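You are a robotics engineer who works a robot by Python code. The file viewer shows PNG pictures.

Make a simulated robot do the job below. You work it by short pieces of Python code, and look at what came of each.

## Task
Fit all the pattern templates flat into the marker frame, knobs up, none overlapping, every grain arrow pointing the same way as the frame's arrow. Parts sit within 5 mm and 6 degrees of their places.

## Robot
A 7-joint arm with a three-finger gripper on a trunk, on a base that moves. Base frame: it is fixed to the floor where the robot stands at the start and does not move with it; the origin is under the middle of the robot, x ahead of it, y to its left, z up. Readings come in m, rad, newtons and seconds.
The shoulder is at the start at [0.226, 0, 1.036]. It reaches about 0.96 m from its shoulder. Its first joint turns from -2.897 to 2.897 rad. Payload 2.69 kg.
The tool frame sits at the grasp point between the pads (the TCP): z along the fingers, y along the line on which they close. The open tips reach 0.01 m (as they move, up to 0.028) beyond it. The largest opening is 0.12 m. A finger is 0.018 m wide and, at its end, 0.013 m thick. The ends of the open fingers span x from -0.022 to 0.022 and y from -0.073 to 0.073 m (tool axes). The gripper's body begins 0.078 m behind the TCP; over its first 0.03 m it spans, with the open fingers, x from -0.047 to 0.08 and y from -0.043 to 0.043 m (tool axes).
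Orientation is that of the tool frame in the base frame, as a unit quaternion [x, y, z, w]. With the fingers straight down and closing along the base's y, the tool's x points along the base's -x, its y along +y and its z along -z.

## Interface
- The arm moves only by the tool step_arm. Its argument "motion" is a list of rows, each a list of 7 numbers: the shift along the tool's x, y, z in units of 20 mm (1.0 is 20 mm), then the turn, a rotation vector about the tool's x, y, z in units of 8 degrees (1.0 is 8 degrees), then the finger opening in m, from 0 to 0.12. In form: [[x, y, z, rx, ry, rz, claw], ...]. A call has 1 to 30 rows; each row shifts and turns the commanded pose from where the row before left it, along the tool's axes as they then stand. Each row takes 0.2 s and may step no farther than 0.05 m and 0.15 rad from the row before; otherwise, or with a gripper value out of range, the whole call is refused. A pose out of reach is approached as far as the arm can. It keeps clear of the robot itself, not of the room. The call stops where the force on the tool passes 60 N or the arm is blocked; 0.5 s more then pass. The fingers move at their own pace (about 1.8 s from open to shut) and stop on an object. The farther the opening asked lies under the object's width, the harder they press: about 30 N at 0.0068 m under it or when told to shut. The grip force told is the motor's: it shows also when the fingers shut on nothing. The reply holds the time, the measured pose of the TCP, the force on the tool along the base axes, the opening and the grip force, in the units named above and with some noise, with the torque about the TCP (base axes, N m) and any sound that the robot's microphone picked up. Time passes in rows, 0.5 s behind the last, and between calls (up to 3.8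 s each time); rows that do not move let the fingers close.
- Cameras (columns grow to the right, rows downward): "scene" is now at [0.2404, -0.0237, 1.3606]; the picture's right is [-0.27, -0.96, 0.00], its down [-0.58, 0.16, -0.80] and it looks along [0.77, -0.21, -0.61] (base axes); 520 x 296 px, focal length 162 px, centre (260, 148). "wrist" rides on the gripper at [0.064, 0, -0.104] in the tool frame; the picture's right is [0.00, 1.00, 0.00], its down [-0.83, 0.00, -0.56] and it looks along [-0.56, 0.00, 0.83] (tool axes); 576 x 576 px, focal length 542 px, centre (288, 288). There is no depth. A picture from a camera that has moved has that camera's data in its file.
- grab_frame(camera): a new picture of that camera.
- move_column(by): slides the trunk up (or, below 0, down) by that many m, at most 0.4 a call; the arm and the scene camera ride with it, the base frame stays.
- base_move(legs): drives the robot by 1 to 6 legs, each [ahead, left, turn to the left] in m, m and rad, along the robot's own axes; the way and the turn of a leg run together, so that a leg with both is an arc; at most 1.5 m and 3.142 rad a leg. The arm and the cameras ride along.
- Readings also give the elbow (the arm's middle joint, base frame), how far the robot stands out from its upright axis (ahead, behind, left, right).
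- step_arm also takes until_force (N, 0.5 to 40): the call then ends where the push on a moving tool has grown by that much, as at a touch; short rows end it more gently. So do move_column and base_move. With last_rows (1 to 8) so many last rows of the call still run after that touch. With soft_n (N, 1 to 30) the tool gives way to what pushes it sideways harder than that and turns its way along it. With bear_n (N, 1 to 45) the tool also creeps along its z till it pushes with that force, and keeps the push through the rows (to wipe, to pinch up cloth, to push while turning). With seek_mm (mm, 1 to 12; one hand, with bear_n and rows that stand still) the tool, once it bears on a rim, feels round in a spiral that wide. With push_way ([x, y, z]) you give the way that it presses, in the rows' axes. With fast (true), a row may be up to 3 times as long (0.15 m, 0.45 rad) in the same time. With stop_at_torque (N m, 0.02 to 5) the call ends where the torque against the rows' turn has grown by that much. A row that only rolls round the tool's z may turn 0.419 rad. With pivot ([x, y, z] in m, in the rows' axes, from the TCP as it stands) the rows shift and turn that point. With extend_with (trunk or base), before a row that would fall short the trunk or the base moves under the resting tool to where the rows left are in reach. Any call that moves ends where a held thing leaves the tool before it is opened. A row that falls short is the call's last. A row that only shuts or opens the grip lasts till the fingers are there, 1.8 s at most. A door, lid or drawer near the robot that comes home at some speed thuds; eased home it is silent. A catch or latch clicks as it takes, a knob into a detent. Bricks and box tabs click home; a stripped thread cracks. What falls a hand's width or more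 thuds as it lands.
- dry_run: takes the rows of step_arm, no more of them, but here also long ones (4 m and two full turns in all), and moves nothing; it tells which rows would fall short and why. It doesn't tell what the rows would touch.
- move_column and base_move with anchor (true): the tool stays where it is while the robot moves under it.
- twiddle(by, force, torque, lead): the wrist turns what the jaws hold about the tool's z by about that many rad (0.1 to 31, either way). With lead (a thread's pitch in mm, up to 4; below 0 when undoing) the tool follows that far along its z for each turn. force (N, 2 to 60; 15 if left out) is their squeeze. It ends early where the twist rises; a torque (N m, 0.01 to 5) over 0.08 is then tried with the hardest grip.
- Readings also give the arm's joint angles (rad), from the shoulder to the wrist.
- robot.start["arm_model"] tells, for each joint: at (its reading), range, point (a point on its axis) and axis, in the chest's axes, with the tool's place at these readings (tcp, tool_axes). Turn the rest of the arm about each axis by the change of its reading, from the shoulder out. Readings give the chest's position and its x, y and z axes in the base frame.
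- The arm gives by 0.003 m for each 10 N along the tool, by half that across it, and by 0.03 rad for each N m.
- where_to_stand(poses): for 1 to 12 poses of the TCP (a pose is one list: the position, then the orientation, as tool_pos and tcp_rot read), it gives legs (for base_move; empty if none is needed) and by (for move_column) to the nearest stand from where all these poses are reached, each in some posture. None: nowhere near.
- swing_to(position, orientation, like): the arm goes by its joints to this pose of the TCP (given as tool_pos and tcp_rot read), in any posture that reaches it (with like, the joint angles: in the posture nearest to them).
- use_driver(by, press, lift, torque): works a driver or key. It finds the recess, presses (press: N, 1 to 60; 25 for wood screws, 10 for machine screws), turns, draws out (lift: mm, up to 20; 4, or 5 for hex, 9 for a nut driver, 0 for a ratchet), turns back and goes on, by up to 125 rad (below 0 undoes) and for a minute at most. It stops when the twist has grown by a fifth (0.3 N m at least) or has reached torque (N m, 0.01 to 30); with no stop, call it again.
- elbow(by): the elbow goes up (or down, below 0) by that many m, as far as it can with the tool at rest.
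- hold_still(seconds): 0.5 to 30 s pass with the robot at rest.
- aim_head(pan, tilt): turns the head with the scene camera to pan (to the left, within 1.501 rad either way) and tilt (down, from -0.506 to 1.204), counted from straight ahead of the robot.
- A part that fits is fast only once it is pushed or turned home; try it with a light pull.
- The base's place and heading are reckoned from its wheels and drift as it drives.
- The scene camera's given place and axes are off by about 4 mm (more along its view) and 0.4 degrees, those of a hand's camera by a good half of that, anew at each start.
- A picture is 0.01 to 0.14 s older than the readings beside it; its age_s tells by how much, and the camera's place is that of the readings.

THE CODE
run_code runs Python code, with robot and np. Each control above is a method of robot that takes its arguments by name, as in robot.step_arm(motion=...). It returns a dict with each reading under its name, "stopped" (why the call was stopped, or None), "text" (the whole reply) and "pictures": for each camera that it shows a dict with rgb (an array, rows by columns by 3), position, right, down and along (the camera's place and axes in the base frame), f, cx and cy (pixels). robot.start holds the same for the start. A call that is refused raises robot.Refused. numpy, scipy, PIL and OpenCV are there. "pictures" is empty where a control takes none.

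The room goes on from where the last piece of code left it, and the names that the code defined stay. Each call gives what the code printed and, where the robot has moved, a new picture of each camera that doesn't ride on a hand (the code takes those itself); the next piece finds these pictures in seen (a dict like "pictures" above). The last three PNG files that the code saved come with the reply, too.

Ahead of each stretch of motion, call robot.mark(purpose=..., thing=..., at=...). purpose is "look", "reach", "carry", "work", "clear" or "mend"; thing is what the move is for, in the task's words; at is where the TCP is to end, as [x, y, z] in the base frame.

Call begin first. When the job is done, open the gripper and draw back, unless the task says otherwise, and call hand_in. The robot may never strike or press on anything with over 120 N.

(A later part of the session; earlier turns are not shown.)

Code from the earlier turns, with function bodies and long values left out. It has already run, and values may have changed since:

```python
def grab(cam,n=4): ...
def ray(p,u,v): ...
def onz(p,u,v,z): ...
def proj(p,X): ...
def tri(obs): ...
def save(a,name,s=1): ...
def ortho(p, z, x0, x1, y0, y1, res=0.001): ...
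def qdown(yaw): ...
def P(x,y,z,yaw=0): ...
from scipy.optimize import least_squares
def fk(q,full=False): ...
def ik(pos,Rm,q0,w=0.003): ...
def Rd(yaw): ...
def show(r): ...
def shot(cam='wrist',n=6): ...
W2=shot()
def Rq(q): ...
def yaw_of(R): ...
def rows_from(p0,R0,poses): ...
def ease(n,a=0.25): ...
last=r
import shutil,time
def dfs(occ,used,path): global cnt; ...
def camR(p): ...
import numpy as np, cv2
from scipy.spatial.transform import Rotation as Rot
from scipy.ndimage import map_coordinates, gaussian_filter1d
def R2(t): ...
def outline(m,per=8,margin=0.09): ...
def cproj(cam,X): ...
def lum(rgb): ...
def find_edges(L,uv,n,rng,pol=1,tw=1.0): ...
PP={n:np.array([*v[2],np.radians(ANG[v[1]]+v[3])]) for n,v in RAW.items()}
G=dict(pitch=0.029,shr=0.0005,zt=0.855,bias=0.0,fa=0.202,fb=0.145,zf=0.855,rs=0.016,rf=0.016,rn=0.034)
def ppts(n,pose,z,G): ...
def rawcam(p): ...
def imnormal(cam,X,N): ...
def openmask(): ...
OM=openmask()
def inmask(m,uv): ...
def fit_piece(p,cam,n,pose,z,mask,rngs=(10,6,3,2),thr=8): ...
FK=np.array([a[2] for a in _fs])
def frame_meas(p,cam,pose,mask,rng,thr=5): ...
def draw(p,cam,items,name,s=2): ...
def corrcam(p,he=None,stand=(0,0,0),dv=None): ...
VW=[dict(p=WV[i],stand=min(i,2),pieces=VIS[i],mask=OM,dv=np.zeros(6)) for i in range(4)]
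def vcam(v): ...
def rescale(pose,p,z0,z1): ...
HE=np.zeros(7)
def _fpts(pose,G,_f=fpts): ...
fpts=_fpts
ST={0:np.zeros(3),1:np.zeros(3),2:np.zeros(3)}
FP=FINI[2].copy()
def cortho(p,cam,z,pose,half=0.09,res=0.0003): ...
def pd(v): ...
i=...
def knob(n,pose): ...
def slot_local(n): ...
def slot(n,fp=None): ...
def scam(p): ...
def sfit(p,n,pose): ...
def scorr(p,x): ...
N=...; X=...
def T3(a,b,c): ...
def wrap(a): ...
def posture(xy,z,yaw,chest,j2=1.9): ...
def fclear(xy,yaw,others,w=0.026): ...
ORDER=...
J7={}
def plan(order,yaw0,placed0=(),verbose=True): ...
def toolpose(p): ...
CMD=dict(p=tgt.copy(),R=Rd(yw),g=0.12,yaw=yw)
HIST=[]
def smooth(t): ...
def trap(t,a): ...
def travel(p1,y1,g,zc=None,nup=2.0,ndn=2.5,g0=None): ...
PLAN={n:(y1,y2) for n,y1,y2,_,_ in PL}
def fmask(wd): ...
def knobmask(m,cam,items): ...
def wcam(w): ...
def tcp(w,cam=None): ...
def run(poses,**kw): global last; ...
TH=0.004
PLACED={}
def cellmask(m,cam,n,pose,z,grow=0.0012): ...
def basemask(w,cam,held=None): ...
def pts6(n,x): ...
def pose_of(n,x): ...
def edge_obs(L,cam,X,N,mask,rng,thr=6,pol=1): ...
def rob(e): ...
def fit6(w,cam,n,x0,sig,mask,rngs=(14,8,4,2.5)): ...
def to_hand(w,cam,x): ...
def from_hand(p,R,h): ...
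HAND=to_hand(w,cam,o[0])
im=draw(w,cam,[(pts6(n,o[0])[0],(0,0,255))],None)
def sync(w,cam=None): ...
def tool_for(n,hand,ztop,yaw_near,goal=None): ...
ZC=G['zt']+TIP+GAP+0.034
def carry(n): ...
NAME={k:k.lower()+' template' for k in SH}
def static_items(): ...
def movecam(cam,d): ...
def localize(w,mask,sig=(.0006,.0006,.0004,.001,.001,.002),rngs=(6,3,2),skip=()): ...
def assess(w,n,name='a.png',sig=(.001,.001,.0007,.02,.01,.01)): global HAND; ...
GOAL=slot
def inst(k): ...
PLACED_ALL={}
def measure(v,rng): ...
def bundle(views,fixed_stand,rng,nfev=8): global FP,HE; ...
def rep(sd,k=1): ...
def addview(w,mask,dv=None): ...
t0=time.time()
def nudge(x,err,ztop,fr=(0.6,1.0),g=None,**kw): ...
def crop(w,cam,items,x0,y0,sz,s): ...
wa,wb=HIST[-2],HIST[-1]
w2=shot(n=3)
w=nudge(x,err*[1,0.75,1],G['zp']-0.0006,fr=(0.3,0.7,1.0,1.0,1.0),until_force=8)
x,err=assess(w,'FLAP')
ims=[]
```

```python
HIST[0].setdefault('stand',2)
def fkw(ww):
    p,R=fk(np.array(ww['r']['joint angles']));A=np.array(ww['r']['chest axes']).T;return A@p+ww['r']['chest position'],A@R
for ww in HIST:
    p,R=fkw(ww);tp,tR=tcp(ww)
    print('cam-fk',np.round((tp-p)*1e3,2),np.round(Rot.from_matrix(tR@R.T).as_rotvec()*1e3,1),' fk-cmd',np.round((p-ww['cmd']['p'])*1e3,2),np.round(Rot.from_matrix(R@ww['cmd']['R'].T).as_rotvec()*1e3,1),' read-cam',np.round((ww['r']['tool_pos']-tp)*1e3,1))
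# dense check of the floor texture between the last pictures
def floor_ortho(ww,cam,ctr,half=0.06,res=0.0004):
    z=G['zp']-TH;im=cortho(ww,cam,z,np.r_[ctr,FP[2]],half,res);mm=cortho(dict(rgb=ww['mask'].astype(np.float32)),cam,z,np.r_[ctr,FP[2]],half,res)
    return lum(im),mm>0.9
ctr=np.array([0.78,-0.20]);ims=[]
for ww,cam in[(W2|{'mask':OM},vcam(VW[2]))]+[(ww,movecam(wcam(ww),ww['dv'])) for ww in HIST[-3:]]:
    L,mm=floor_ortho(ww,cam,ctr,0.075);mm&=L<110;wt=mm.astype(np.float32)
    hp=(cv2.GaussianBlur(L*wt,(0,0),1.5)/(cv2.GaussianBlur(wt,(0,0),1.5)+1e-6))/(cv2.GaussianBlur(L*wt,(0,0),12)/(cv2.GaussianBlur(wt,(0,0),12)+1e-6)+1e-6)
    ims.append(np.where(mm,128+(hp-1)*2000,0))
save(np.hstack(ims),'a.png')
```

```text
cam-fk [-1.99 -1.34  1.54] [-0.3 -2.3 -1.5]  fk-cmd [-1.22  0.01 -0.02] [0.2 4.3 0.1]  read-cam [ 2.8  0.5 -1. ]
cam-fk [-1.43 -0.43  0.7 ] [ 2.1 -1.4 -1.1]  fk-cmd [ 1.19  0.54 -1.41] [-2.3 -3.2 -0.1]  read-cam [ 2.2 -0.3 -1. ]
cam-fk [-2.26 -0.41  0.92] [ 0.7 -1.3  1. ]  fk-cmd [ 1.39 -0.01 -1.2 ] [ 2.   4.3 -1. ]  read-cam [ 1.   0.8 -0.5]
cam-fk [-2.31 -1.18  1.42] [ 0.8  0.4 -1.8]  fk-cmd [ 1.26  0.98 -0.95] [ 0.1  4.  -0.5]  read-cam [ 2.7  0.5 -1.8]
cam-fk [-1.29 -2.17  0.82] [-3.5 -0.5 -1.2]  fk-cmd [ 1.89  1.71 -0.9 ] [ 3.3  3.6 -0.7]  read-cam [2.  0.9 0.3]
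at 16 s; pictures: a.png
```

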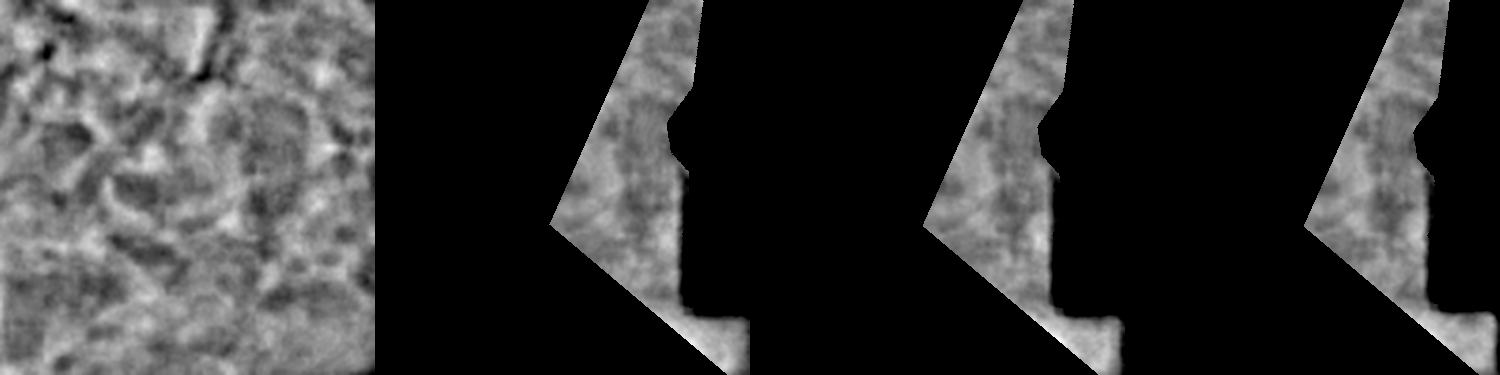

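```python
import copy
def snapshot(): return copy.deepcopy((G,HE,FP,PP,ST,PLACED,PLACED_ALL,[v['dv'] for v in VW]))
def restore(s):
    global G,HE,FP,PP,ST,PLACED,PLACED_ALL
    G,HE,FP,PP,ST,PLACED,PLACED_ALL,dvs=copy.deepcopy(s)
    for v,d in zip(VW,dvs): v['dv']=d
sn=snapshot();SDV=np.array([.001]*3+[.003]*3)
sd=bundle(VW,2,2);rep(sd,6);print(np.round(sd[-36:].reshape(6,6)*1e3,2))
restore(sn)
for ww in HIST[-3:]:
    m=ww['mask'].copy();m[540:552,225:275]=1
    cam,d,info=localize(ww,m,sig=(.002,.002,.002,.004,.004,.004));print(np.round(d*1e3,2),info,tcp(ww,cam)[0],np.round(Rot.from_matrix(tcp(ww,cam)[1]@ww['cmd']['R'].T).as_rotvec()*1e3,1))
```

```text
{'pitch': (27.94, 0.06), 'shr': (0.74, 0.06), 'zt': (868.75, 2.67), 'bias': (145.73, 69.79), 'fa': (196.29, 0.37), 'fb': (140.51, 0.27), 'zf': (865.64, 2.67), 'rs': (15.66, 0.11), 'rf': (15.66, 0.11), 'zp': (865.59, 1.0)}
HE [-0.68 -0.37 -0.58  0.69  0.8   3.28  0.38] [0.81 1.52 2.28 1.51 1.64 1.74 1.74] FP [ 0.7378 -0.1075 -1.6291]
  dv [ 0.01 -0.02 -0.2   0.79 -0.8   0.26] 0.12
  dv [-0.01 -0.01  0.7   0.89  0.44  0.14] 0.1
  dv [-0.15 -0.11  0.25 -0.68  0.23  0.55] 0.11
  dv [ 0.02 -0.35 -0.33  0.79 -0.74 -1.63] 0.05
  dv [ 0.07  0.66 -0.48  0.55  0.34 -0.02] 0.04
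  dv [-0.02 -0.36  0.06 -0.75  0.23 -0.59] 0.09
[[1.   1.   0.61 1.6  1.47 2.85]
 [1.   1.   0.57 1.6  1.52 2.86]
 [0.8  0.78 0.79 1.48 1.92 1.62]
 [0.64 0.6  0.64 1.54 1.58 1.56]
 [0.64 0.62 0.57 1.55 1.68 1.65]
 [0.77 0.65 0.7  2.18 2.34 1.86]]
[ 0.08 -0.3  -0.18 -1.22 -0.12 -0.62] {'STAY': (16, 0.07), 'F': (46, 0.11)} [ 0.7536 -0.2773  0.9054] [ 1.5  2.9 -0.7]
[ 0.21  0.05 -0.71  0.07  0.82  0.23] {'STAY': (12, 0.1), 'F': (46, 0.1)} [ 0.7546 -0.2758  0.9024] [ 1.   5.2 -2.1]
[-1.32  1.5   1.02 -0.18  1.05 -1.8 ] {'STAY': (5, 0.07), 'F': (63, 0.15)} [ 0.7552 -0.2754  0.8973] [-0.4  4.2 -3.7]
at 16 s; pictures: none, as the robot has not moved
```

```python
import matplotlib
def wallprof(ww,cam,X,N,mask):
    dz=np.arange(-0.002,0.008,0.0001)
    wv=((cproj(cam,X-[0,0,0.004])-cproj(cam,X))*imnormal(cam,X,N)[1]).sum(1)
    ok=(wv>5)&inmask(mask,cproj(cam,X))&inmask(mask,cproj(cam,X-[0,0,0.007]))&((X-cam[0])@cam[1][:,2]>0.05)
    Q=cproj(cam,X[ok][:,None]-dz[None,:,None]*np.array([0,0,1.]))
    pr=np.stack([map_coordinates(ww['rgb'][...,c],[Q[...,1]-.5,Q[...,0]-.5],order=1).mean(0) for c in range(3)],1)
    return dz,pr,ok.sum()
ww=HIST[-3];cam=movecam(wcam(ww),ww['dv']);X,N=fpts(FP,G);i=FK==0
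for lab,(dz,pr,c) in[('frame',wallprof(ww,cam,X[i],N[i],ww['mask'])),('stay',wallprof(VW[4]['p'],vcam(VW[4]),*ppts('STAY',PP['STAY'],G['zt'],G),VW[4]['mask'])),('cuff',wallprof(VW[4]['p'],vcam(VW[4]),*ppts('CUFF',PP['CUFF'],G['zt'],G),VW[4]['mask']))]:
    print(lab,c);print(np.c_[dz*1e3,pr][10::4].round(1).T)
```

```text
Traceback (most recent call last):
  File "code35", line 2, in <module>
    import matplotlib
ModuleNotFoundError: No module named 'matplotlib'
at 16 s; pictures: none, as the robot has not moved
```

```python
def wallprof(ww,cam,X,N,mask):
    dz=np.arange(-0.002,0.008,0.0001)
    wv=((cproj(cam,X-[0,0,0.004])-cproj(cam,X))*imnormal(cam,X,N)[1]).sum(1)
    ok=(wv>5)&inmask(mask,cproj(cam,X))&inmask(mask,cproj(cam,X-[0,0,0.007]))&((X-cam[0])@cam[1][:,2]>0.05)
    Q=cproj(cam,X[ok][:,None]-dz[None,:,None]*np.array([0,0,1.]))
    pr=np.stack([map_coordinates(ww['rgb'][...,c],[Q[...,1]-.5,Q[...,0]-.5],order=1).mean(0) for c in range(3)],1)
    return dz,pr,ok.sum()
ww=HIST[-3];cam=movecam(wcam(ww),ww['dv']);X,N=fpts(FP,G);i=FK==0
for lab,(dz,pr,c) in[('frame',wallprof(ww,cam,X[i],N[i],ww['mask'])),('stay',wallprof(VW[4]['p'],vcam(VW[4]),*ppts('STAY',PP['STAY'],G['zt'],G),VW[4]['mask'])),('cuff',wallprof(VW[4]['p'],vcam(VW[4]),*ppts('CUFF',PP['CUFF'],G['zt'],G),VW[4]['mask']))]:
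    print(lab,c);print(np.c_[dz*1e3,pr][12:84:3].round(1).T)
```

```text
frame 10
[[ -0.8  -0.5  -0.2   0.1   0.4   0.7   1.    1.3   1.6   1.9   2.2   2.5   2.8   3.1   3.4   3.7   4.    4.3   4.6   4.9   5.2   5.5   5.8   6.1]
 [182.2 162.9 141.4 128.1 117.5 105.6  97.9  93.8  91.5  89.8  88.3  87.   85.9  84.9  83.8  82.5  80.8  77.9  72.3  67.4  66.8  65.8  63.5  62.1]
 [133.5 115.4  95.3  83.9  75.7  66.1  60.5  58.4  57.3  56.5  55.8  55.   54.3  53.6  52.9  52.3  51.9  51.4  49.6  49.8  54.6  58.   59.   59.5]
 [ 94.8  78.1  59.4  49.6  43.1  35.2  31.1  30.2  30.1  29.9  29.6  29.1  28.6  28.   27.6  27.4  28.1  29.4  30.4  33.8  41.7  47.6  50.2  51.6]]
stay 13
[[ -0.8  -0.5  -0.2   0.1   0.4   0.7   1.    1.3   1.6   1.9   2.2   2.5   2.8   3.1   3.4   3.7   4.    4.3   4.6   4.9   5.2   5.5   5.8   6.1]
 [ 97.2  93.5  83.7  66.5  50.4  43.   40.2  41.3  42.3  42.4  42.   41.4  40.9  40.7  40.8  40.9  40.5  37.2  33.4  31.8  31.3  32.1  33.2  34.1]
 [113.3 108.4  97.4  78.7  61.   52.3  48.4  48.8  49.4  49.2  48.7  48.   47.4  46.8  46.4  45.8  44.4  40.   35.   32.1  30.5  30.5  31.   31.7]
 [130.1 124.  111.6  91.4  72.2  62.2  57.1  56.8  56.8  56.4  55.7  54.8  54.   53.1  52.2  50.7  48.3  42.7  36.3  32.2  29.5  28.7  28.7  29. ]]
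cuff 27
[[ -0.8  -0.5  -0.2   0.1   0.4   0.7   1.    1.3   1.6   1.9   2.2   2.5   2.8   3.1   3.4   3.7   4.    4.3   4.6   4.9   5.2   5.5   5.8   6.1]
 [159.8 157.1 145.5 124.5 104.6  92.8  88.3  87.3  86.6  85.6  84.2  82.5  81.   79.8  79.   77.3  72.7  63.1  51.6  43.5  40.8  40.7  40.7  41. ]
 [119.8 118.9 109.4  90.9  73.6  64.2  61.6  62.   62.2  61.9  60.9  59.6  58.5  58.   58.1  57.9  55.2  48.   39.1  33.4  32.6  33.9  34.9  35.6]
 [ 68.2  69.7  63.3  48.5  34.7  28.6  28.4  30.5  32.   32.5  32.1  31.4  31.   31.4  32.8  34.5  34.4  30.2  24.4  21.5  23.   26.   27.9  29.1]]
at 16 s; pictures: none, as the robot has not moved
```

```python
TH=0.0045;G['zp']=G['zf']-0.0007
SDV=np.array([.0004]*3+[.001]*3)
def fmask(wd):
    L=np.array([[462,358],[468,492],[425,660],[412,715],[366,722],[330,790],[275,1010],[245,1125],[-400,1125],[-20,1075],[165,690],[162,590],[205,545],[268,528],[336,410],[340,368],[400,355]],float)
    Rr=np.array([[702,262],[760,254],[830,268],[836,312],[905,408],[985,418],[1030,462],[1018,560],[1152,800],[1600,1125],[868,1125],[815,885],[782,830],[778,808],[738,808],[684,570],[686,452],[697,400]],float)
    Lc=np.array([[534,366],[534,492],[520,660],[502,718],[464,720],[458,760],[412,800],[330,1020],[285,1125],[-400,1125],[22,1112],[286,680],[276,600],[300,560],[362,542],[418,425],[420,385],[470,362]],float)
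    Rc=np.array([[628,266],[680,260],[746,276],[750,315],[803,420],[870,425],[912,470],[902,560],[1152,872],[1600,1125],[818,1125],[738,885],[695,840],[692,810],[655,810],[620,570],[620,452],[624,400]],float)
    k=(wd-0.014)/(0.0324-0.014);m=np.ones((576,576),np.uint8);m[553:]=0
    for A,B in((Lc,L),(Rc,Rr)): cv2.fillPoly(m,[np.round((A+(B-A)*k)/2).astype(np.int32)],0)
    m=cv2.erode(m,np.ones((7,7),np.uint8));m[:3]=0;m[:,:3]=0;m[:,-3:]=0;return m
def localize(w,mask,sig=SDV,rngs=(6,3,2),skip=(),seat=None):
    cam0=wcam(w);d=np.zeros(6);L=lum(w['rgb'])
    for rng in rngs:
        cam=movecam(cam0,d);Xs=[];Q=[];Ns=[];B=[];cnt={}
        for k,(X,N),_ in static_items():
            if k in skip: continue
            ok,q,nn=edge_obs(L,cam,X,N,mask,rng)
            if ok.sum()>3: Xs.append(X[ok]);Q.append(q[ok]);Ns.append(nn[ok]);B.append(np.ones(ok.sum()));cnt[k]=int(ok.sum())
        ok,q,nn,pol=frame_meas(w,cam,FP,mask,rng,thr=4);Xs.append(fpts(FP,G)[0][ok]);Q.append(q[ok]);Ns.append(nn[ok]);B.append(pol[ok]);cnt['F']=int(ok.sum())
        X,Q,Ns,B=map(np.concatenate,(Xs,Q,Ns,B));k=max(1,rng/3)
        er=lambda d:((cproj(movecam(cam0,d),X)-Q)*Ns).sum(1)+G['bias']*B
        ex=(lambda d:[(from_hand(*tcp(w,movecam(cam0,d)),seat)[2]-G['zp'])/0.0002]) if seat is not None else (lambda d:[])
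        s=least_squares(lambda d:np.r_[0.6*rob(er(d)/k),d/np.array(sig),ex(d)],d,x_scale=1e-3);d=s.x
    e=er(d);i=0;info={}
    for k,c in cnt.items():
        if c: info[k]=(c,round(float(np.median(abs(e[i:i+c]))),2))
        i+=c
    w['cov']=np.linalg.inv(s.jac.T@s.jac)
    return movecam(cam0,d),d,info
def assess(w,n,name='a.png',sig=(.001,.001,.0007,.02,.01,.01),seat=False,quiet=False):
    global HAND
    cam=wcam(w);x0=from_hand(*tcp(w),HAND);m=knobmask(basemask(w,cam,n),cam,[(x0[:2],x0[2])])
    o=fit6(w,cam,n,x0,sig,m,rngs=(8,4,2.5));HAND=to_hand(w,cam,o[0])
    m2=cellmask(m,cam,n,pose_of(n,o[0]),o[0][2],grow=0.001);cam2,d,info=localize(w,m2,seat=HAND if seat else None)
    x=from_hand(*tcp(w,cam2),HAND);g=GOAL(n);err=np.r_[x[:2]-knob(n,g),wrap(x[3]-g[2])]
    J=np.array([(from_hand(*tcp(w,movecam(cam,d+1e-6*e)),HAND)-x)[:4]/1e-6 for e in np.eye(6)]).T;sd=np.sqrt(np.diag(J@w['cov']@J.T))
    w['mask']=m2;w['dv']=d;w['m1']=m
    if not quiet: print('   held',o[2:4],round(o[4],2),'hand',np.round(HAND[0]*1e3,1),'loc',np.round(d*1e3,1),info)
    print('   ->',n,'off',np.round(err*1e3,2),'sd',np.round(sd*1e3,2),'over seat %.2f'%((x[2]-G['zp'])*1e3),'tilt',np.round(x[4:]*1e3,1))
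    if name: draw(w,cam2,[(pts6(n,x)[0],(0,0,255)),(fpts(FP,G)[0],(0,255,255))]+[(it[1][0],(255,0,255)) for it in static_items()],name)
    return x,err
for ww in HIST[-3:]: x,err=assess(ww,'FLAP',None,seat=ww is HIST[-1])
im=w['rgb'].copy();im[w['mask']==0]*=0.6;save(im,'a.png',2)
```

```text
Traceback (most recent call last):
  File "code37", line 43, in <module>
    for ww in HIST[-3:]: x,err=assess(ww,'FLAP',None,seat=ww is HIST[-1])
                               ~~~~~~^^^^^^^^^^^^^^^^^^^^^^^^^^^^^^^^^^^^
  File "code37", line 33, in assess
    cam=wcam(w);x0=from_hand(*tcp(w),HAND);m=knobmask(basemask(w,cam,n),cam,[(x0[:2],x0[2])])
                                                      ~~~~~~~~^^^^^^^^^
  File "code26", line 15, in basemask
    m=fmask(w['r']['gripper_width'])
  File "code37", line 10, in fmask
    for A,B in((Lc,L),(Rc,Rr)): cv2.fillPoly(m,[np.round((A+(B-A)*k)/2).astype(np.int32)],0)
                                                             ~^~
ValueError: operands could not be broadcast together with shapes (17,2) (18,2)
at 16 s; pictures: none, as the robot has not moved
```

```python
_L=np.array([[462,358],[468,492],[425,660],[412,715],[366,722],[358,760],[330,790],[275,1010],[245,1125],[-400,1125],[-20,1075],[165,690],[162,590],[205,545],[268,528],[336,410],[340,368],[400,355]],float)
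_R=np.array([[702,262],[760,254],[830,268],[836,312],[905,408],[985,418],[1030,462],[1018,560],[1152,800],[1600,1125],[868,1125],[815,885],[782,830],[778,808],[738,808],[684,570],[686,452],[697,400]],float)
_Lc=np.array([[534,366],[534,492],[520,660],[502,718],[464,720],[458,760],[412,800],[330,1020],[285,1125],[-400,1125],[22,1112],[286,680],[276,600],[300,560],[362,542],[418,425],[420,385],[470,362]],float)
_Rc=np.array([[628,266],[680,260],[746,276],[750,315],[803,420],[870,425],[912,470],[902,560],[1152,872],[1600,1125],[818,1125],[738,885],[695,840],[692,810],[655,810],[620,570],[620,452],[624,400]],float)
def fmask(wd):
    k=(wd-0.014)/(0.0324-0.014);m=np.ones((576,576),np.uint8);m[553:]=0
    for A,B in((_Lc,_L),(_Rc,_R)): cv2.fillPoly(m,[np.round((A+(B-A)*k)/2).astype(np.int32)],0)
    m=cv2.erode(m,np.ones((7,7),np.uint8));m[:3]=0;m[:,:3]=0;m[:,-3:]=0;return m
for ww in HIST[-3:]: x,err=assess(ww,'FLAP',None,seat=ww is HIST[-1])
im=w['rgb'].copy();im[w['mask']==0]*=0.6;save(im,'a.png',2)
```

```text
held (59, 59) 0.05 hand [-0.7  0.5 31.4] loc [-0.1 -0.3  0.1 -0.4 -0.  -0.4] {'STAY': (19, 0.08), 'F': (43, 0.09)}
   -> FLAP off [-1.2  -0.65  0.24] sd [0.27 0.17 0.25 0.72] over seat 8.97 tilt [8.3 4.9]
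   held (59, 59) 0.05 hand [-0.7  0.5 31.4] loc [-0.2  0.2 -0.4  0.4  0.6  0.2] {'STAY': (12, 0.09), 'F': (47, 0.13)}
   -> FLAP off [-0.4   0.87 -0.76] sd [0.28 0.18 0.26 0.74] over seat 6.03 tilt [8.1 7.5]
   held (59, 59) 0.04 hand [-0.7  0.5 31.4] loc [-0.1  0.8  0.2  0.5 -0.2 -0.4] {'F': (68, 0.43)}
   -> FLAP off [ 1.96  0.42 -2.34] sd [0.39 0.12 0.17 0.79] over seat -0.15 tilt [2.2 0. ]
at 16 s; pictures: a.png
```

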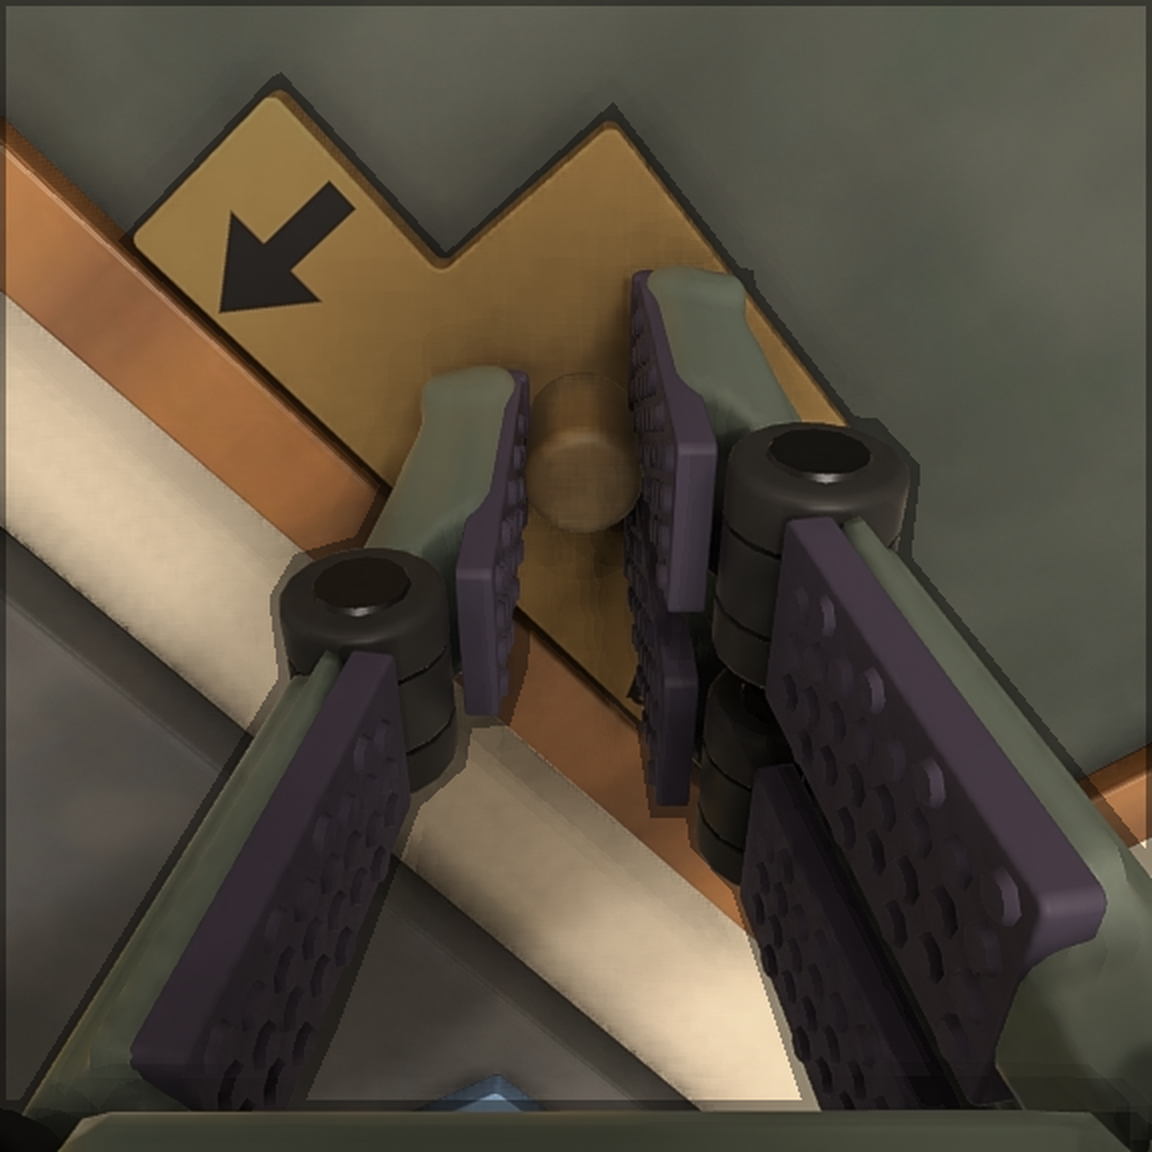

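```python
_fs=[(s,t,k) for k in(0,1) for s in range(4) for t in np.linspace(-.992,.992,200 if s>1 else 143)]
FS=np.array([a[0] for a in _fs]);FT=np.array([a[1] for a in _fs]);FK=np.array([a[2] for a in _fs])
w=nudge(x,np.array([0.0015,0.0003,-0.0023]),x[2],fr=(1.0,1.0));x,err=assess(w,'FLAP',seat=True)
```

```text
t 16.7 None | tcp [ 0.7559 -0.2771  0.897 ] err [ 1.27 -0.47  0.53] [ 2.   3.1 -5. ] | F [-0.8, 1.0, -0.4] w 0.0141 23.0 | el [ 0.62 -0.61  1.12] q [ 0.91  1.78 -1.41  2.16 -1.31  1.58 -1.11] []
   held (59, 59) 0.04 hand [-0.7  0.6 31.4] loc [-0.   0.3 -0.2  0.1 -0.2 -0.5] {'F': (93, 0.29)}
   -> FLAP off [ 1.23 -0.27 -3.59] sd [0.42 0.11 0.17 0.74] over seat 0.08 tilt [ 3.5 -1.6]
at 17 s; pictures: scene, a.png
```

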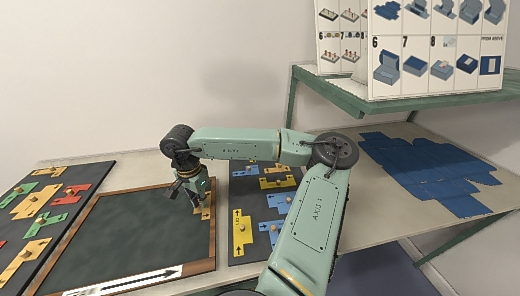

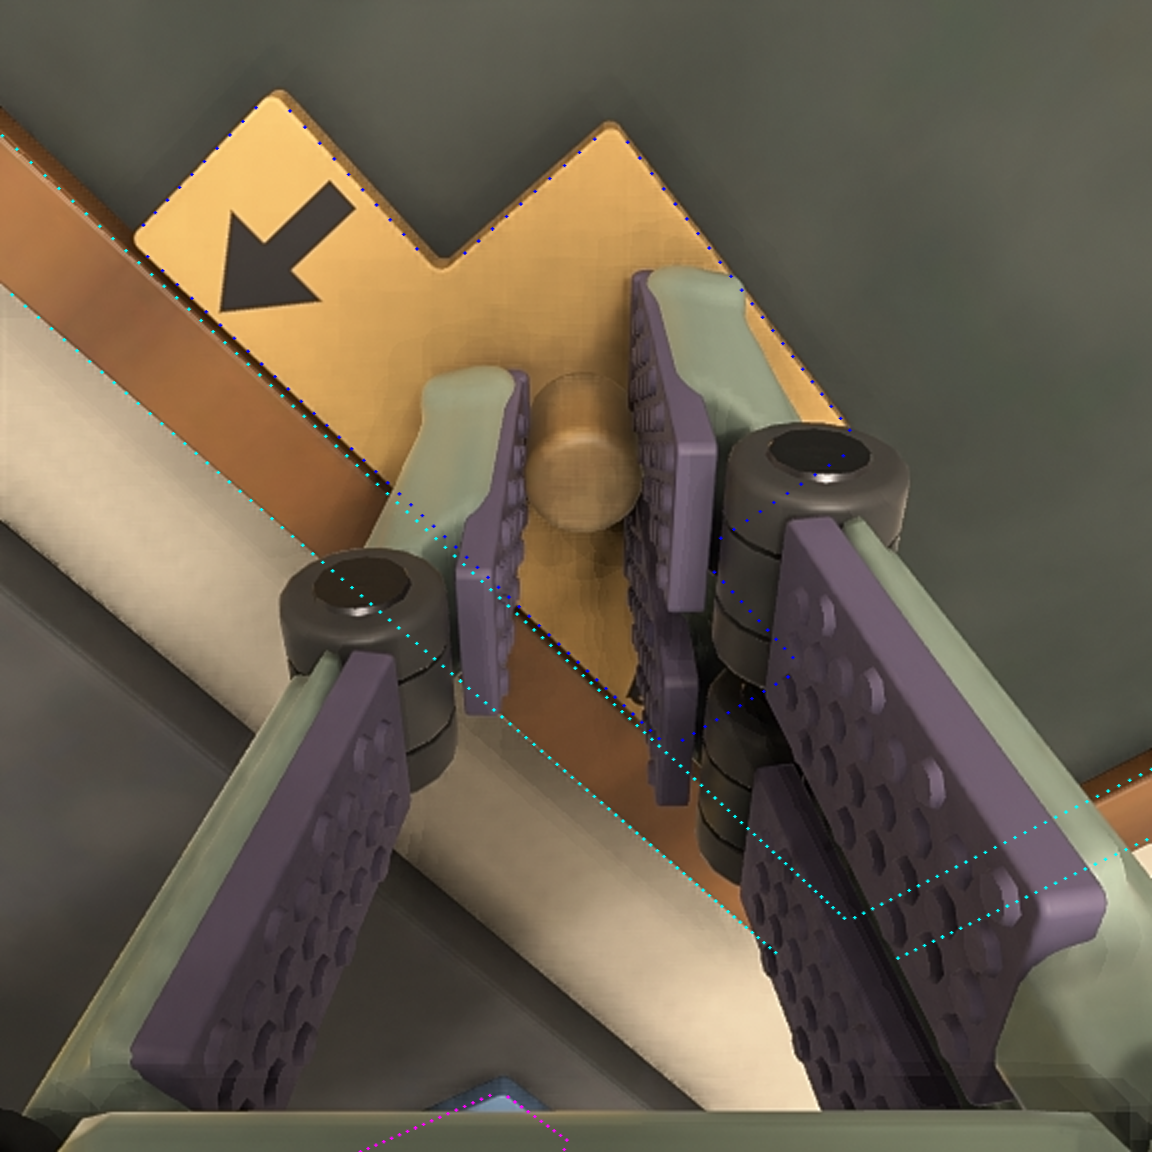

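```python
def localize(w,mask,sig=None,rngs=(9,5,3,2),skip=(),seat=None):
    sig=SDL if sig is None else sig
    cam0=wcam(w);d=np.zeros(6);L=lum(w['rgb'])
    for rng in rngs:
        cam=movecam(cam0,d);Xs=[];Q=[];Ns=[];B=[];cnt={};Wt=[]
        for k,(X,N),_ in static_items():
            if k in skip: continue
            ok,q,nn=edge_obs(L,cam,X,N,mask,rng)
            if ok.sum()>1: Xs.append(X[ok]);Q.append(q[ok]);Ns.append(nn[ok]);B.append(np.ones(ok.sum()));cnt[k]=int(ok.sum());Wt.append(np.full(ok.sum(),min(.7,np.sqrt(12/ok.sum()))))
        ok_,q,nn,pol=frame_meas(w,cam,FP,mask,rng,thr=4);XF=fpts(FP,G)[0]
        for s_ in range(4):
            for k_ in(0,1):
                ok=ok_&(FS==s_)&(FK==k_)
                if ok.any(): Xs.append(XF[ok]);Q.append(q[ok]);Ns.append(nn[ok]);B.append(pol[ok]);cnt['F'+'RLFN'[s_]+'io'[k_]]=int(ok.sum());Wt.append(np.full(ok.sum(),min(.7,np.sqrt(4/ok.sum()))))
        X,Q,Ns,B,Wt=map(np.concatenate,(Xs,Q,Ns,B,Wt));k=max(1,rng/3)
        er=lambda d:((cproj(movecam(cam0,d),X)-Q)*Ns).sum(1)+G['bias']*B
        ex=(lambda d:[(from_hand(*tcp(w,movecam(cam0,d)),seat)[2]-G['zp'])/0.0002]) if seat is not None else (lambda d:[])
        s=least_squares(lambda d:np.r_[2*Wt*rob(er(d)/k)*k**0.7,d/np.array(sig),ex(d)],d,x_scale=1e-3);d=s.x
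    e=er(d);i=0;info={}
    for k,c in cnt.items():
        if c: info[k]=(c,round(float(np.median(e[i:i+c])),2))
        i+=c
    w['cov']=np.linalg.inv(s.jac.T@s.jac)
    return movecam(cam0,d),d,info
SDL=np.array([.001,.001,.0006,.0015,.0015,.002])
for ww in HIST[-4:]:
    x,err=assess(ww,'FLAP',None,seat=ww is HIST[-1] or ww is HIST[-2]);cam=movecam(wcam(ww),ww['dv'])
    print('      vis-cmd',np.round((tcp(ww,cam)[0]-ww['cmd']['p'])*1e3,2),'vis-fk',np.round((tcp(ww,cam)[0]-fkw(ww)[0])*1e3,2),'vis-read',np.round((tcp(ww,cam)[0]-ww['r']['tool_pos'])*1e3,2))
x,err=assess(w,'FLAP',seat=True)
```

```text
held (59, 59) 0.06 hand [-0.7  0.6 31.3] loc [-0.3  0.1  0.1 -1.5 -0.2 -0.5] {'STAY': (19, -0.0), 'FRi': (10, 0.24), 'FRo': (54, 0.59), 'FFi': (6, 0.31), 'FFo': (3, 0.16)}
   -> FLAP off [-1.4  -0.38  0.44] sd [0.39 0.25 0.37 0.94] over seat 9.08 tilt [7.6 4. ]
      vis-cmd [-1.15 -0.5  -0.11] vis-fk [-2.54 -0.48  1.08] vis-read [-1.26 -0.89  0.7 ]
   held (59, 59) 0.05 hand [-0.7  0.6 31.3] loc [-0.2  0.4 -0.5 -0.4  0.6  0.2] {'STAY': (12, -0.02), 'FRi': (9, 0.11), 'FRo': (61, 0.47), 'FFi': (6, 0.33), 'FFo': (2, 0.1)}
   -> FLAP off [-0.41  1.01 -0.46] sd [0.38 0.23 0.35 0.9 ] over seat 5.97 tilt [7.7 7. ]
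      vis-cmd [-1.26  0.19 -0.09] vis-fk [-2.52 -0.78  0.86] vis-read [-2.89 -0.08  1.2 ]
   held (59, 59) 0.04 hand [-0.7  0.6 31.4] loc [-0.8  1.   0.3  0.2  0.1 -1.3] {'STAY': (2, 0.21), 'FRi': (44, 0.28), 'FRo': (61, 0.4), 'FFi': (4, 0.1), 'FFo': (1, 0.45)}
   -> FLAP off [ 1.23  0.61 -2.99] sd [0.27 0.12 0.18 1.  ] over seat -0.03 tilt [ 2.3 -0.1]
      vis-cmd [-0.24  0.52  0.21] vis-fk [-2.13 -1.19  1.11] vis-read [-2.83  0.06 -0.06]
   held (59, 59) 0.03 hand [-0.7  0.6 31.4] loc [-1.3  0.6 -0.2 -0.4  0.5 -1.7] {'FRi': (32, 0.23), 'FRo': (59, 0.35), 'FFi': (3, 0.04)}
   -> FLAP off [-0.22 -0.16 -4.56] sd [0.28 0.13 0.18 1.06] over seat 0.03 tilt [ 3.3 -1.2]
      vis-cmd [-0.19 -0.02  0.29] vis-fk [-2.56 -0.67  1.55] vis-read [-2.18  0.02 -0.08]
   held (59, 59) 0.03 hand [-0.7  0.6 31.4] loc [-1.3  0.6 -0.2 -0.4  0.5 -1.7] {'FRi': (32, 0.23), 'FRo': (59, 0.36), 'FFi': (3, 0.05)}
   -> FLAP off [-0.21 -0.16 -4.44] sd [0.28 0.13 0.18 1.06] over seat 0.04 tilt [ 3.2 -1.5]
at 17 s; pictures: a.png
```

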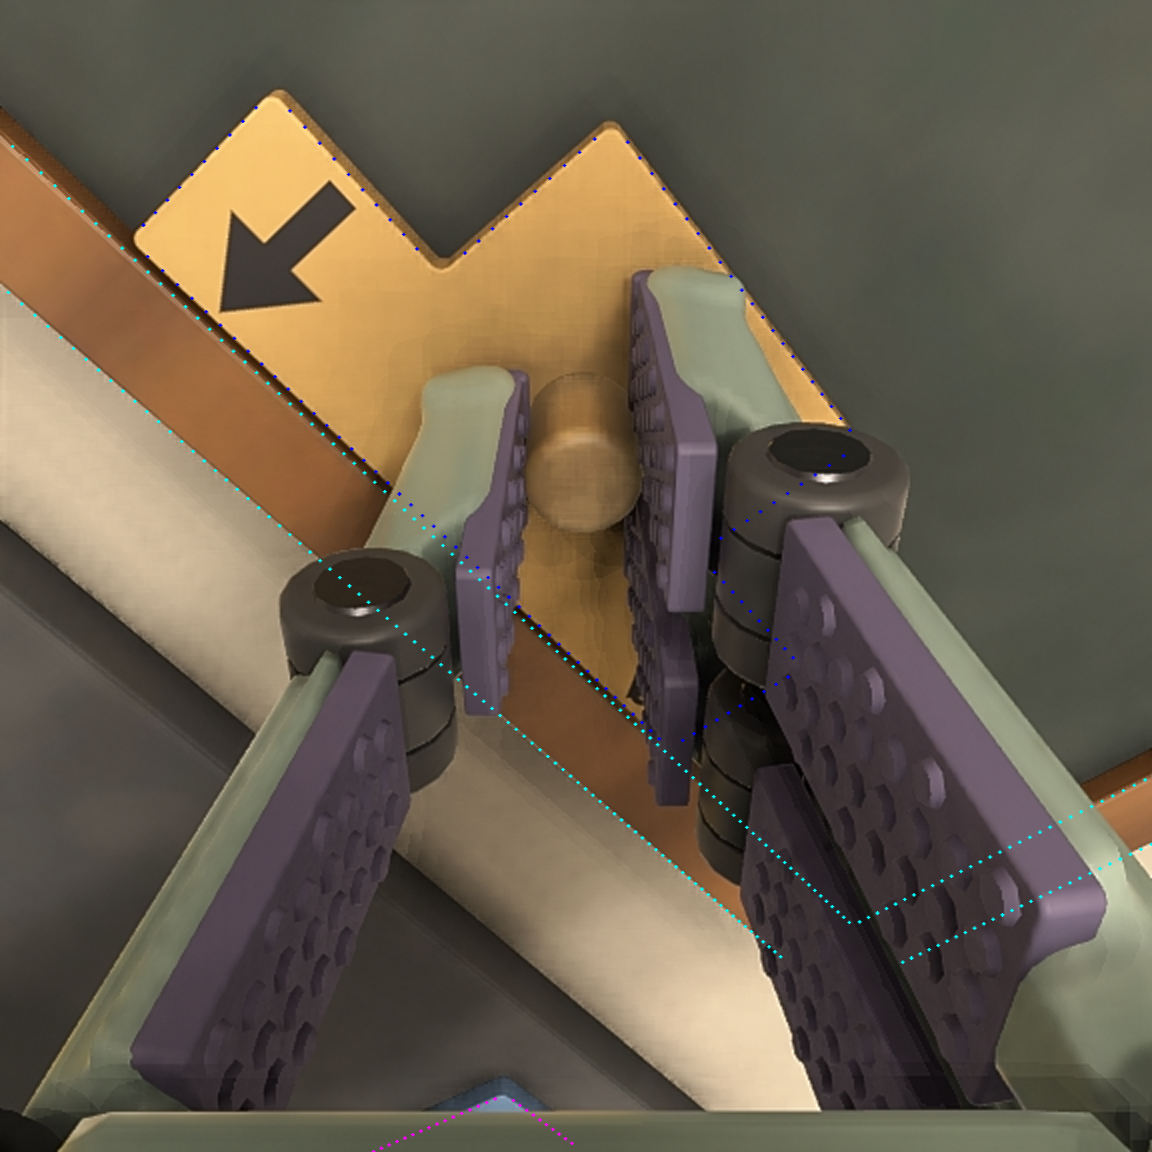

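```python
_cam=wcam(w);_p,_R=tcp(w);CT_=_R.T@(_cam[0]-_p);CR_=_R.T@_cam[1];FM14=fmask(0.014)
def predict_sd(n,yaw,placed):
    g=slot(n);k=knob(n,g);zt_=G['zp']+0.006;p=np.r_[k,zt_+0.0314];R=Rd(yaw);cam=(p+R@CT_,R@CR_,542.5)
    m=knobmask(FM14,cam,[(k,zt_)]+[(knob(j,slot(j)),G['zp']) for j in placed]);m2=cellmask(m,cam,n,g,zt_,0.001)
    def info(groups,fun,prior):
        A=np.diag(1/np.array(prior)**2)
        for X,N,nmax,mk in groups:
            fr=(X-cam[0])@cam[1][:,2]>0.05;X,N=X[fr],N[fr]
            if len(X)==0: continue
            uv,nn=imnormal(cam,X,N);ok=inmask(mk,uv);wv=((cproj(cam,X-[0,0,TH])-uv)*nn).sum(1);ok&=~((wv>.3)&(wv<2))
            if ok.sum()<2: continue
            X,nn,uv=X[ok],nn[ok],uv[ok];J=np.stack([((cproj(cam,fun(X,1e-6*e))-uv)*nn).sum(1)/1e-6 for e in np.eye(6)],1)
            A+=J.T@J/0.35**2*min(0.5,nmax/len(X))
        return np.linalg.inv(A)
    o=np.r_[k,zt_];mv=lambda X,d:X+d[:3]+np.cross(d[3:],X-o)
    XF,NF=fpts(FP,G);vis=~((FK==1)&(((cam[0]-XF)*NF).sum(1)>-0.003))
    gs=[(XF[i],NF[i],2,m2) for s_ in range(4) for k_ in(0,1) for i in[(FS==s_)&(FK==k_)&vis]]+[(*ppts(j,slot(j),G['zp'],G),6,m2) for j in placed if np.linalg.norm(slot(j)[:2]-k)<0.3]
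    C1=info(gs,mv,[.0008,.0008,.0005,.0015,.0015,.002]);Xn,Nn=ppts(n,g,zt_,G)
    C2=info([(Xn,Nn,30,m)],mv,[.0004,.0004,.0004,.008,.008,.03]);C=C1+C2;D=Xn-o
    Jn=np.c_[Nn,np.cross(D,Nn)];return float(np.sqrt(np.einsum('ij,jk,ik->i',Jn,C,Jn).max()))
SDC={}
def sdtab(n,placed):
    key=(n,frozenset(placed))
    if key not in SDC: SDC[key]=np.array([predict_sd(n,np.radians(a),placed) for a in range(0,360,15)])
    return SDC[key]
t0=time.time()
for i,n in enumerate(ORDER): print(n.ljust(8),np.round(sdtab(n,ORDER[:i])*1e5).astype(int))
print(time.time()-t0)
```

```text
Traceback (most recent call last):
  File "code41", line 2, in <module>
    _cam=wcam(w);_p,_R=tcp(w);CT_=_R.T@(_cam[0]-_p);CR_=_R.T@_cam[1];FM14=fmask(0.014)
                                                                          ~~~~~^^^^^^^
  File "code38", line 8, in fmask
    for A,B in((_Lc,_L),(_Rc,_R)): cv2.fillPoly(m,[np.round((A+(B-A)*k)/2).astype(np.int32)],0)
                                                                ~^~
ValueError: operands could not be broadcast together with shapes (3,3) (18,2)
at 17 s; pictures: none, as the robot has not moved
```

```python
FING=[(_Lc.copy(),_L.copy()),(_Rc.copy(),np.array([[702,262],[760,254],[830,268],[836,312],[905,408],[985,418],[1030,462],[1018,560],[1152,800],[1600,1125],[868,1125],[815,885],[782,830],[778,808],[738,808],[684,570],[686,452],[697,400]],float))]
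def fmask(wd):
    k=(wd-0.014)/(0.0324-0.014);m=np.ones((576,576),np.uint8);m[553:]=0
    for A,B in FING: cv2.fillPoly(m,[np.round((A+(B-A)*k)/2).astype(np.int32)],0)
    m=cv2.erode(m,np.ones((7,7),np.uint8));m[:3]=0;m[:,:3]=0;m[:,-3:]=0;return m
FM14=fmask(0.014)
def predict_sd(n,yaw,placed):
    g=slot(n);k=knob(n,g);zt_=G['zp']+0.006;p=np.r_[k,zt_+0.0314];R=Rd(yaw);cam=(p+R@CT_,R@CR_,542.5)
    m=knobmask(FM14,cam,[(k,zt_)]+[(knob(j,slot(j)),G['zp']) for j in placed]);m2=cellmask(m,cam,n,g,zt_,0.001)
    def info(groups,fun,prior):
        A=np.diag(1/np.array(prior)**2)
        for X,N,nmax,mk in groups:
            fr=(X-cam[0])@cam[1][:,2]>0.05;X,N=X[fr],N[fr]
            if len(X)==0: continue
            uv,nn=imnormal(cam,X,N);ok=inmask(mk,uv);wv=((cproj(cam,X-[0,0,TH])-uv)*nn).sum(1);ok&=~((wv>.3)&(wv<2))
            if ok.sum()<2: continue
            X,nn,uv=X[ok],nn[ok],uv[ok];J=np.stack([((cproj(cam,fun(X,1e-6*e))-uv)*nn).sum(1)/1e-6 for e in np.eye(6)],1)
            A+=J.T@J/0.35**2*min(0.5,nmax/len(X))
        return np.linalg.inv(A)
    o=np.r_[k,zt_];mv=lambda X,d:X+d[:3]+np.cross(d[3:],X-o)
    XF,NF=fpts(FP,G);vis=~((FK==1)&(((cam[0]-XF)*NF).sum(1)>-0.003))
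    gs=[(XF[i],NF[i],2,m2) for s_ in range(4) for k_ in(0,1) for i in[(FS==s_)&(FK==k_)&vis]]+[(*ppts(j,slot(j),G['zp'],G),6,m2) for j in placed if np.linalg.norm(slot(j)[:2]-k)<0.3]
    C1=info(gs,mv,[.0008,.0008,.0005,.0015,.0015,.002]);Xn,Nn=ppts(n,g,zt_,G)
    C2=info([(Xn,Nn,30,m)],mv,[.0004,.0004,.0004,.008,.008,.03]);C=C1+C2;D=Xn-o
    Jn=np.c_[Nn,np.cross(D,Nn)];return float(np.sqrt(np.einsum('ij,jk,ik->i',Jn,C,Jn).max()))
SDC={}
def sdtab(n,placed):
    key=(n,frozenset(placed))
    if key not in SDC: SDC[key]=np.array([predict_sd(n,np.radians(a),placed) for a in range(0,360,15)])
    return SDC[key]
_cam=wcam(w);_p,_Rr=tcp(w);CT_=_Rr.T@(_cam[0]-_p);CR_=_Rr.T@_cam[1]
t0=time.time();print(' '*8,np.arange(0,360,15))
for i,n in enumerate(ORDER): print(n.ljust(8),np.round(sdtab(n,ORDER[:i])*1e5).astype(int))
print(time.time()-t0)
```

```text
[  0  15  30  45  60  75  90 105 120 135 150 165 180 195 210 225 240 255 270 285 300 315 330 345]
FLAP     [52 51 47 48 46 43 45 80 80 80 61 62 61 58 55 56 80 80 80 80 44 46 48 50]
STAY     [22 20 18 34 21 81 24 24 23 19 17 15 17 18 14 19 36 38 27 38 82 50 22 21]
BLUET    [25 23 25 12 11 12 11 16 31 11 11 12 12 16 19 22 14 12 12 13 12 18 14 13]
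BIGBLUE  [23 24 82 11 15 13 11 11 16 12 14 80 14 12 14 15 13 15 15 25 29 21 21 19]
WING     [21 17 38 25 14 13 16 10 25 14 80 81 80 80 81 24 30 49 48 41 35 24 31 26]
LID      [10 10 11 22 12 12 14 16 34 14 15 16 28 17 18 45 17 17 13 16 18 18 12 12]
CUFF     [13 14 23 13 10 11 11 14 11 18 15 15 15 28 33 14 13 15 17 14 13 30 15 16]
TANU     [13 13 12 14 15 25 24 16 31 23 21 16 15 14 28 17 11 13 15  9 16  9 12 15]
FACING   [80 35 39 36 41 43 45 21 24 23 24 21 20 18 21 30 28 16 80 80 80 80 80 80]
PATCH    [17 19 23 54 80 35 22 24 38 23 18 17 16 13 10 41  8  9 10 12 31 22 15 16]
COLLAR   [16 17 13 11 10 19 18  9 12 10 15 18 13 14 14 12  9  8 17 28  8 16 14 27]
STRAP    [40 28 34 40 40 37 29 37 41 34 29 26 40 28 34 41 40 37 29 37 40 33 28 25]
COVER    [ 8  9 66 10 13 13 14 13 12 16 11 12 16 14  9  9 14 10 10 13 14 41  8  8]
YOKE     [ 7  8  8 10 14  9 10 17 42 14 13 14 18 13 14 18 19  9  9  8 13  7  7 10]
BASE     [ 8  8 10  7  9 10 11 10  9 21 12 14 14 15 20  8  9  9 13 11  6  7  7 18]
TAB      [11 10 12 19 11 10 10 10 10 14 13 11 23 23  8 10  7 11  8 10 31 11 10 10]
FRONT    [11  9 10  9 11 17 15 12 19 17 12 15 14 14 20 11  8  9 14 18 15  8 11 10]
H        [ 9  8 10  9  7  7  7  7 10  8  8 10  9  8  9 10  7  8  8  7  9  7  7 10]
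GREENP   [ 9 12 13 41  8  7  7  8 66  8 10 12 13 12 11 15 10 11 14 13  9  9 14  9]
TANL     [23 14 18 10  9  9 10  9 11 27 15  6  6 15 41 12 13 17 17 14 14 12 31 30]
6.879040241241455
at 17 s; pictures: none, as the robot has not moved
```

```python
def plan(order,yaw0,placed0=(),verbose=True):
    YS=np.radians(np.arange(-300,181,5));best={yaw0:(0,[])}
    for i,n in enumerate(order):
        a,b=knob(n,PP[n]),knob(n,slot(n));dth=wrap(FP[2]-PP[n][2]);nb={};pl_=list(placed0)+order[:i]
        oa=[knob(m,PP[m]) for m in order[i+1:]];ob=[knob(m,slot(m)) for m in pl_];tab=sdtab(n,pl_)
        for y1 in YS:
            if abs(J7[n][0]-y1)>2.7: continue
            ca=fclear(a,y1,oa,0.03)
            wall=1.1383+0.074*(a[1]+0.4088)-a[0]-max(0.047,-0.115*np.cos(y1)+0.03*abs(np.sin(y1)))
            if ca<0.006 or wall<0.03: continue
            if n=='COLLAR' and np.sin(y1)>0.3: continue
            for d in (dth,dth-2*np.pi*np.sign(dth)):
                if abs(d)>3.6: continue
                y2=y1+d
                if abs(J7[n][1]-y2)>2.7: continue
                cb=fclear(b,y2,ob,0.024)
                if cb<0.004: continue
                sd_=np.interp(np.degrees(y2)+np.array([-4,0,4]),np.arange(0,360,15),tab,period=360).max()
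                c=abs(d)+300*max(0,0.010-cb)+8000*max(0,sd_-0.00012)
                k=min(best,key=lambda y:best[y][0]+abs(y-y1)*0.5+max(0,abs(y-y1)-1.5))
                tot=best[k][0]+abs(k-y1)*0.5+max(0,abs(k-y1)-1.5)+c
                if y2 not in nb or tot<nb[y2][0]: nb[y2]=(tot,best[k][1]+[(n,y1,y2,ca,cb,sd_)])
        best=nb
    tot,pl=min(best.values(),key=lambda t:t[0])
    if verbose:
        for n,y1,y2,ca,cb,sd_ in pl: print(n.ljust(8),round(np.degrees(y1)),round(np.degrees(y2)),round(ca*1e3,1),round(cb*1e3,1),round(J7[n][0]-y1,2),round(J7[n][1]-y2,2),round(sd_*1e3,2))
    PLAN.update({p[0]:(p[1],p[2]) for p in pl});return tot
print(plan(ORDER[1:],CMD['yaw'],['FLAP']))
OPEN=0.028
def release(n,x,g=OPEN):
    PLACED[n]=PLACED_ALL[n+'@']=pose_of(n,x);wl=HIST[-1]
    addview(wl,wl['m1'],wl['dv'])
    robot.mark(purpose='clear',thing=NAME[n],at=[float(CMD['p'][0]),float(CMD['p'][1]),float(ZC)])
    w=run([(CMD['p'],CMD['yaw'],g)])
    cam=movecam(wcam(w),np.zeros(6));m=basemask(w,cam)
    cam,d,info=localize(w,cellmask(m,cam,n,PLACED[n],G['zp'],0.001),skip=(n+'@',));m=basemask(w,cam)
    o=fit6(w,cam,n,np.r_[knob(n,PLACED[n]),G['zp'],PLACED[n][2],0,0],[.001,.001,.0002,.02,.0005,.0005],m,rngs=(6,3,2))
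    ch=o[0][[0,1,3]]-x[[0,1,3]];print('   released: change',np.round(ch*1e3,2),'off',np.round(np.r_[o[0][:2]-knob(n,slot(n)),wrap(o[0][3]-FP[2])]*1e3,2),o[2:4])
    w['mask']=m;w['dv']=d;w['x']=o[0]
    return w
w=release('FLAP',x)
draw(w,movecam(wcam(w),w['dv']),[(fpts(FP,G)[0],(0,255,255))]+[(it[1][0],(255,0,255)) for it in static_items()],'a.png');0
```

```text
STAY     -30 -26 76.5 43.8 -2.01 -1.23 0.22
BLUET    -25 -21 53.0 24.2 -2.01 -1.17 0.13
BIGBLUE  0 -176 52.7 49.0 -2.68 1.72 0.15
WING     -175 9 35.4 79.3 0.23 -1.35 0.2
LID      -5 -91 160.0 15.4 -2.01 0.28 0.15
CUFF     -120 -206 56.6 28.0 -0.75 2.29 0.15
TANU     -230 -46 150.1 38.5 1.17 -0.71 0.11
FACING   -75 -251 184.6 98.1 -1.37 2.47 0.23
PATCH    -280 -80 85.3 77.2 1.82 -0.48 0.12
COLLAR   -80 -170 804.5 63.5 -1.83 1.37 0.14
STRAP    -160 20 45.4 9.4 1.33 -1.87 0.32
COVER    25 -155 77.6 16.5 -2.03 1.08 0.12
YOKE     -130 -310 84.3 11.9 0.65 2.65 0.13
BASE     -235 -59 138.2 22.4 2.65 -2.0 0.07
TAB      -115 -36 65.6 26.1 0.04 -2.28 0.11
FRONT    -120 -30 66.0 41.7 0.05 -2.62 0.11
H        -30 -27 153.2 22.4 -1.69 -1.98 0.09
GREENP   -25 -118 77.1 14.3 -1.7 -0.62 0.11
TANL     -70 19 1000.0 26.4 -1.32 -2.59 0.16
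48.852927644293985
t 17.5 None | tcp [ 0.7558 -0.2771  0.897 ] err [ 1.24 -0.48  0.52] [ 1.9  3.4 -5. ] | F [-0.2, 0.1, -0.5] w 0.0281 0.1 | el [ 0.62 -0.61  1.12] q [ 0.91  1.78 -1.41  2.16 -1.31  1.58 -1.11] ['mean force: [0.03, -0.03, 0.23]']
   released: change [-0.28  0.02  0.76] off [-0.49 -0.13 -3.68] (65, 65)
at 18 s; pictures: scene, a.png
```

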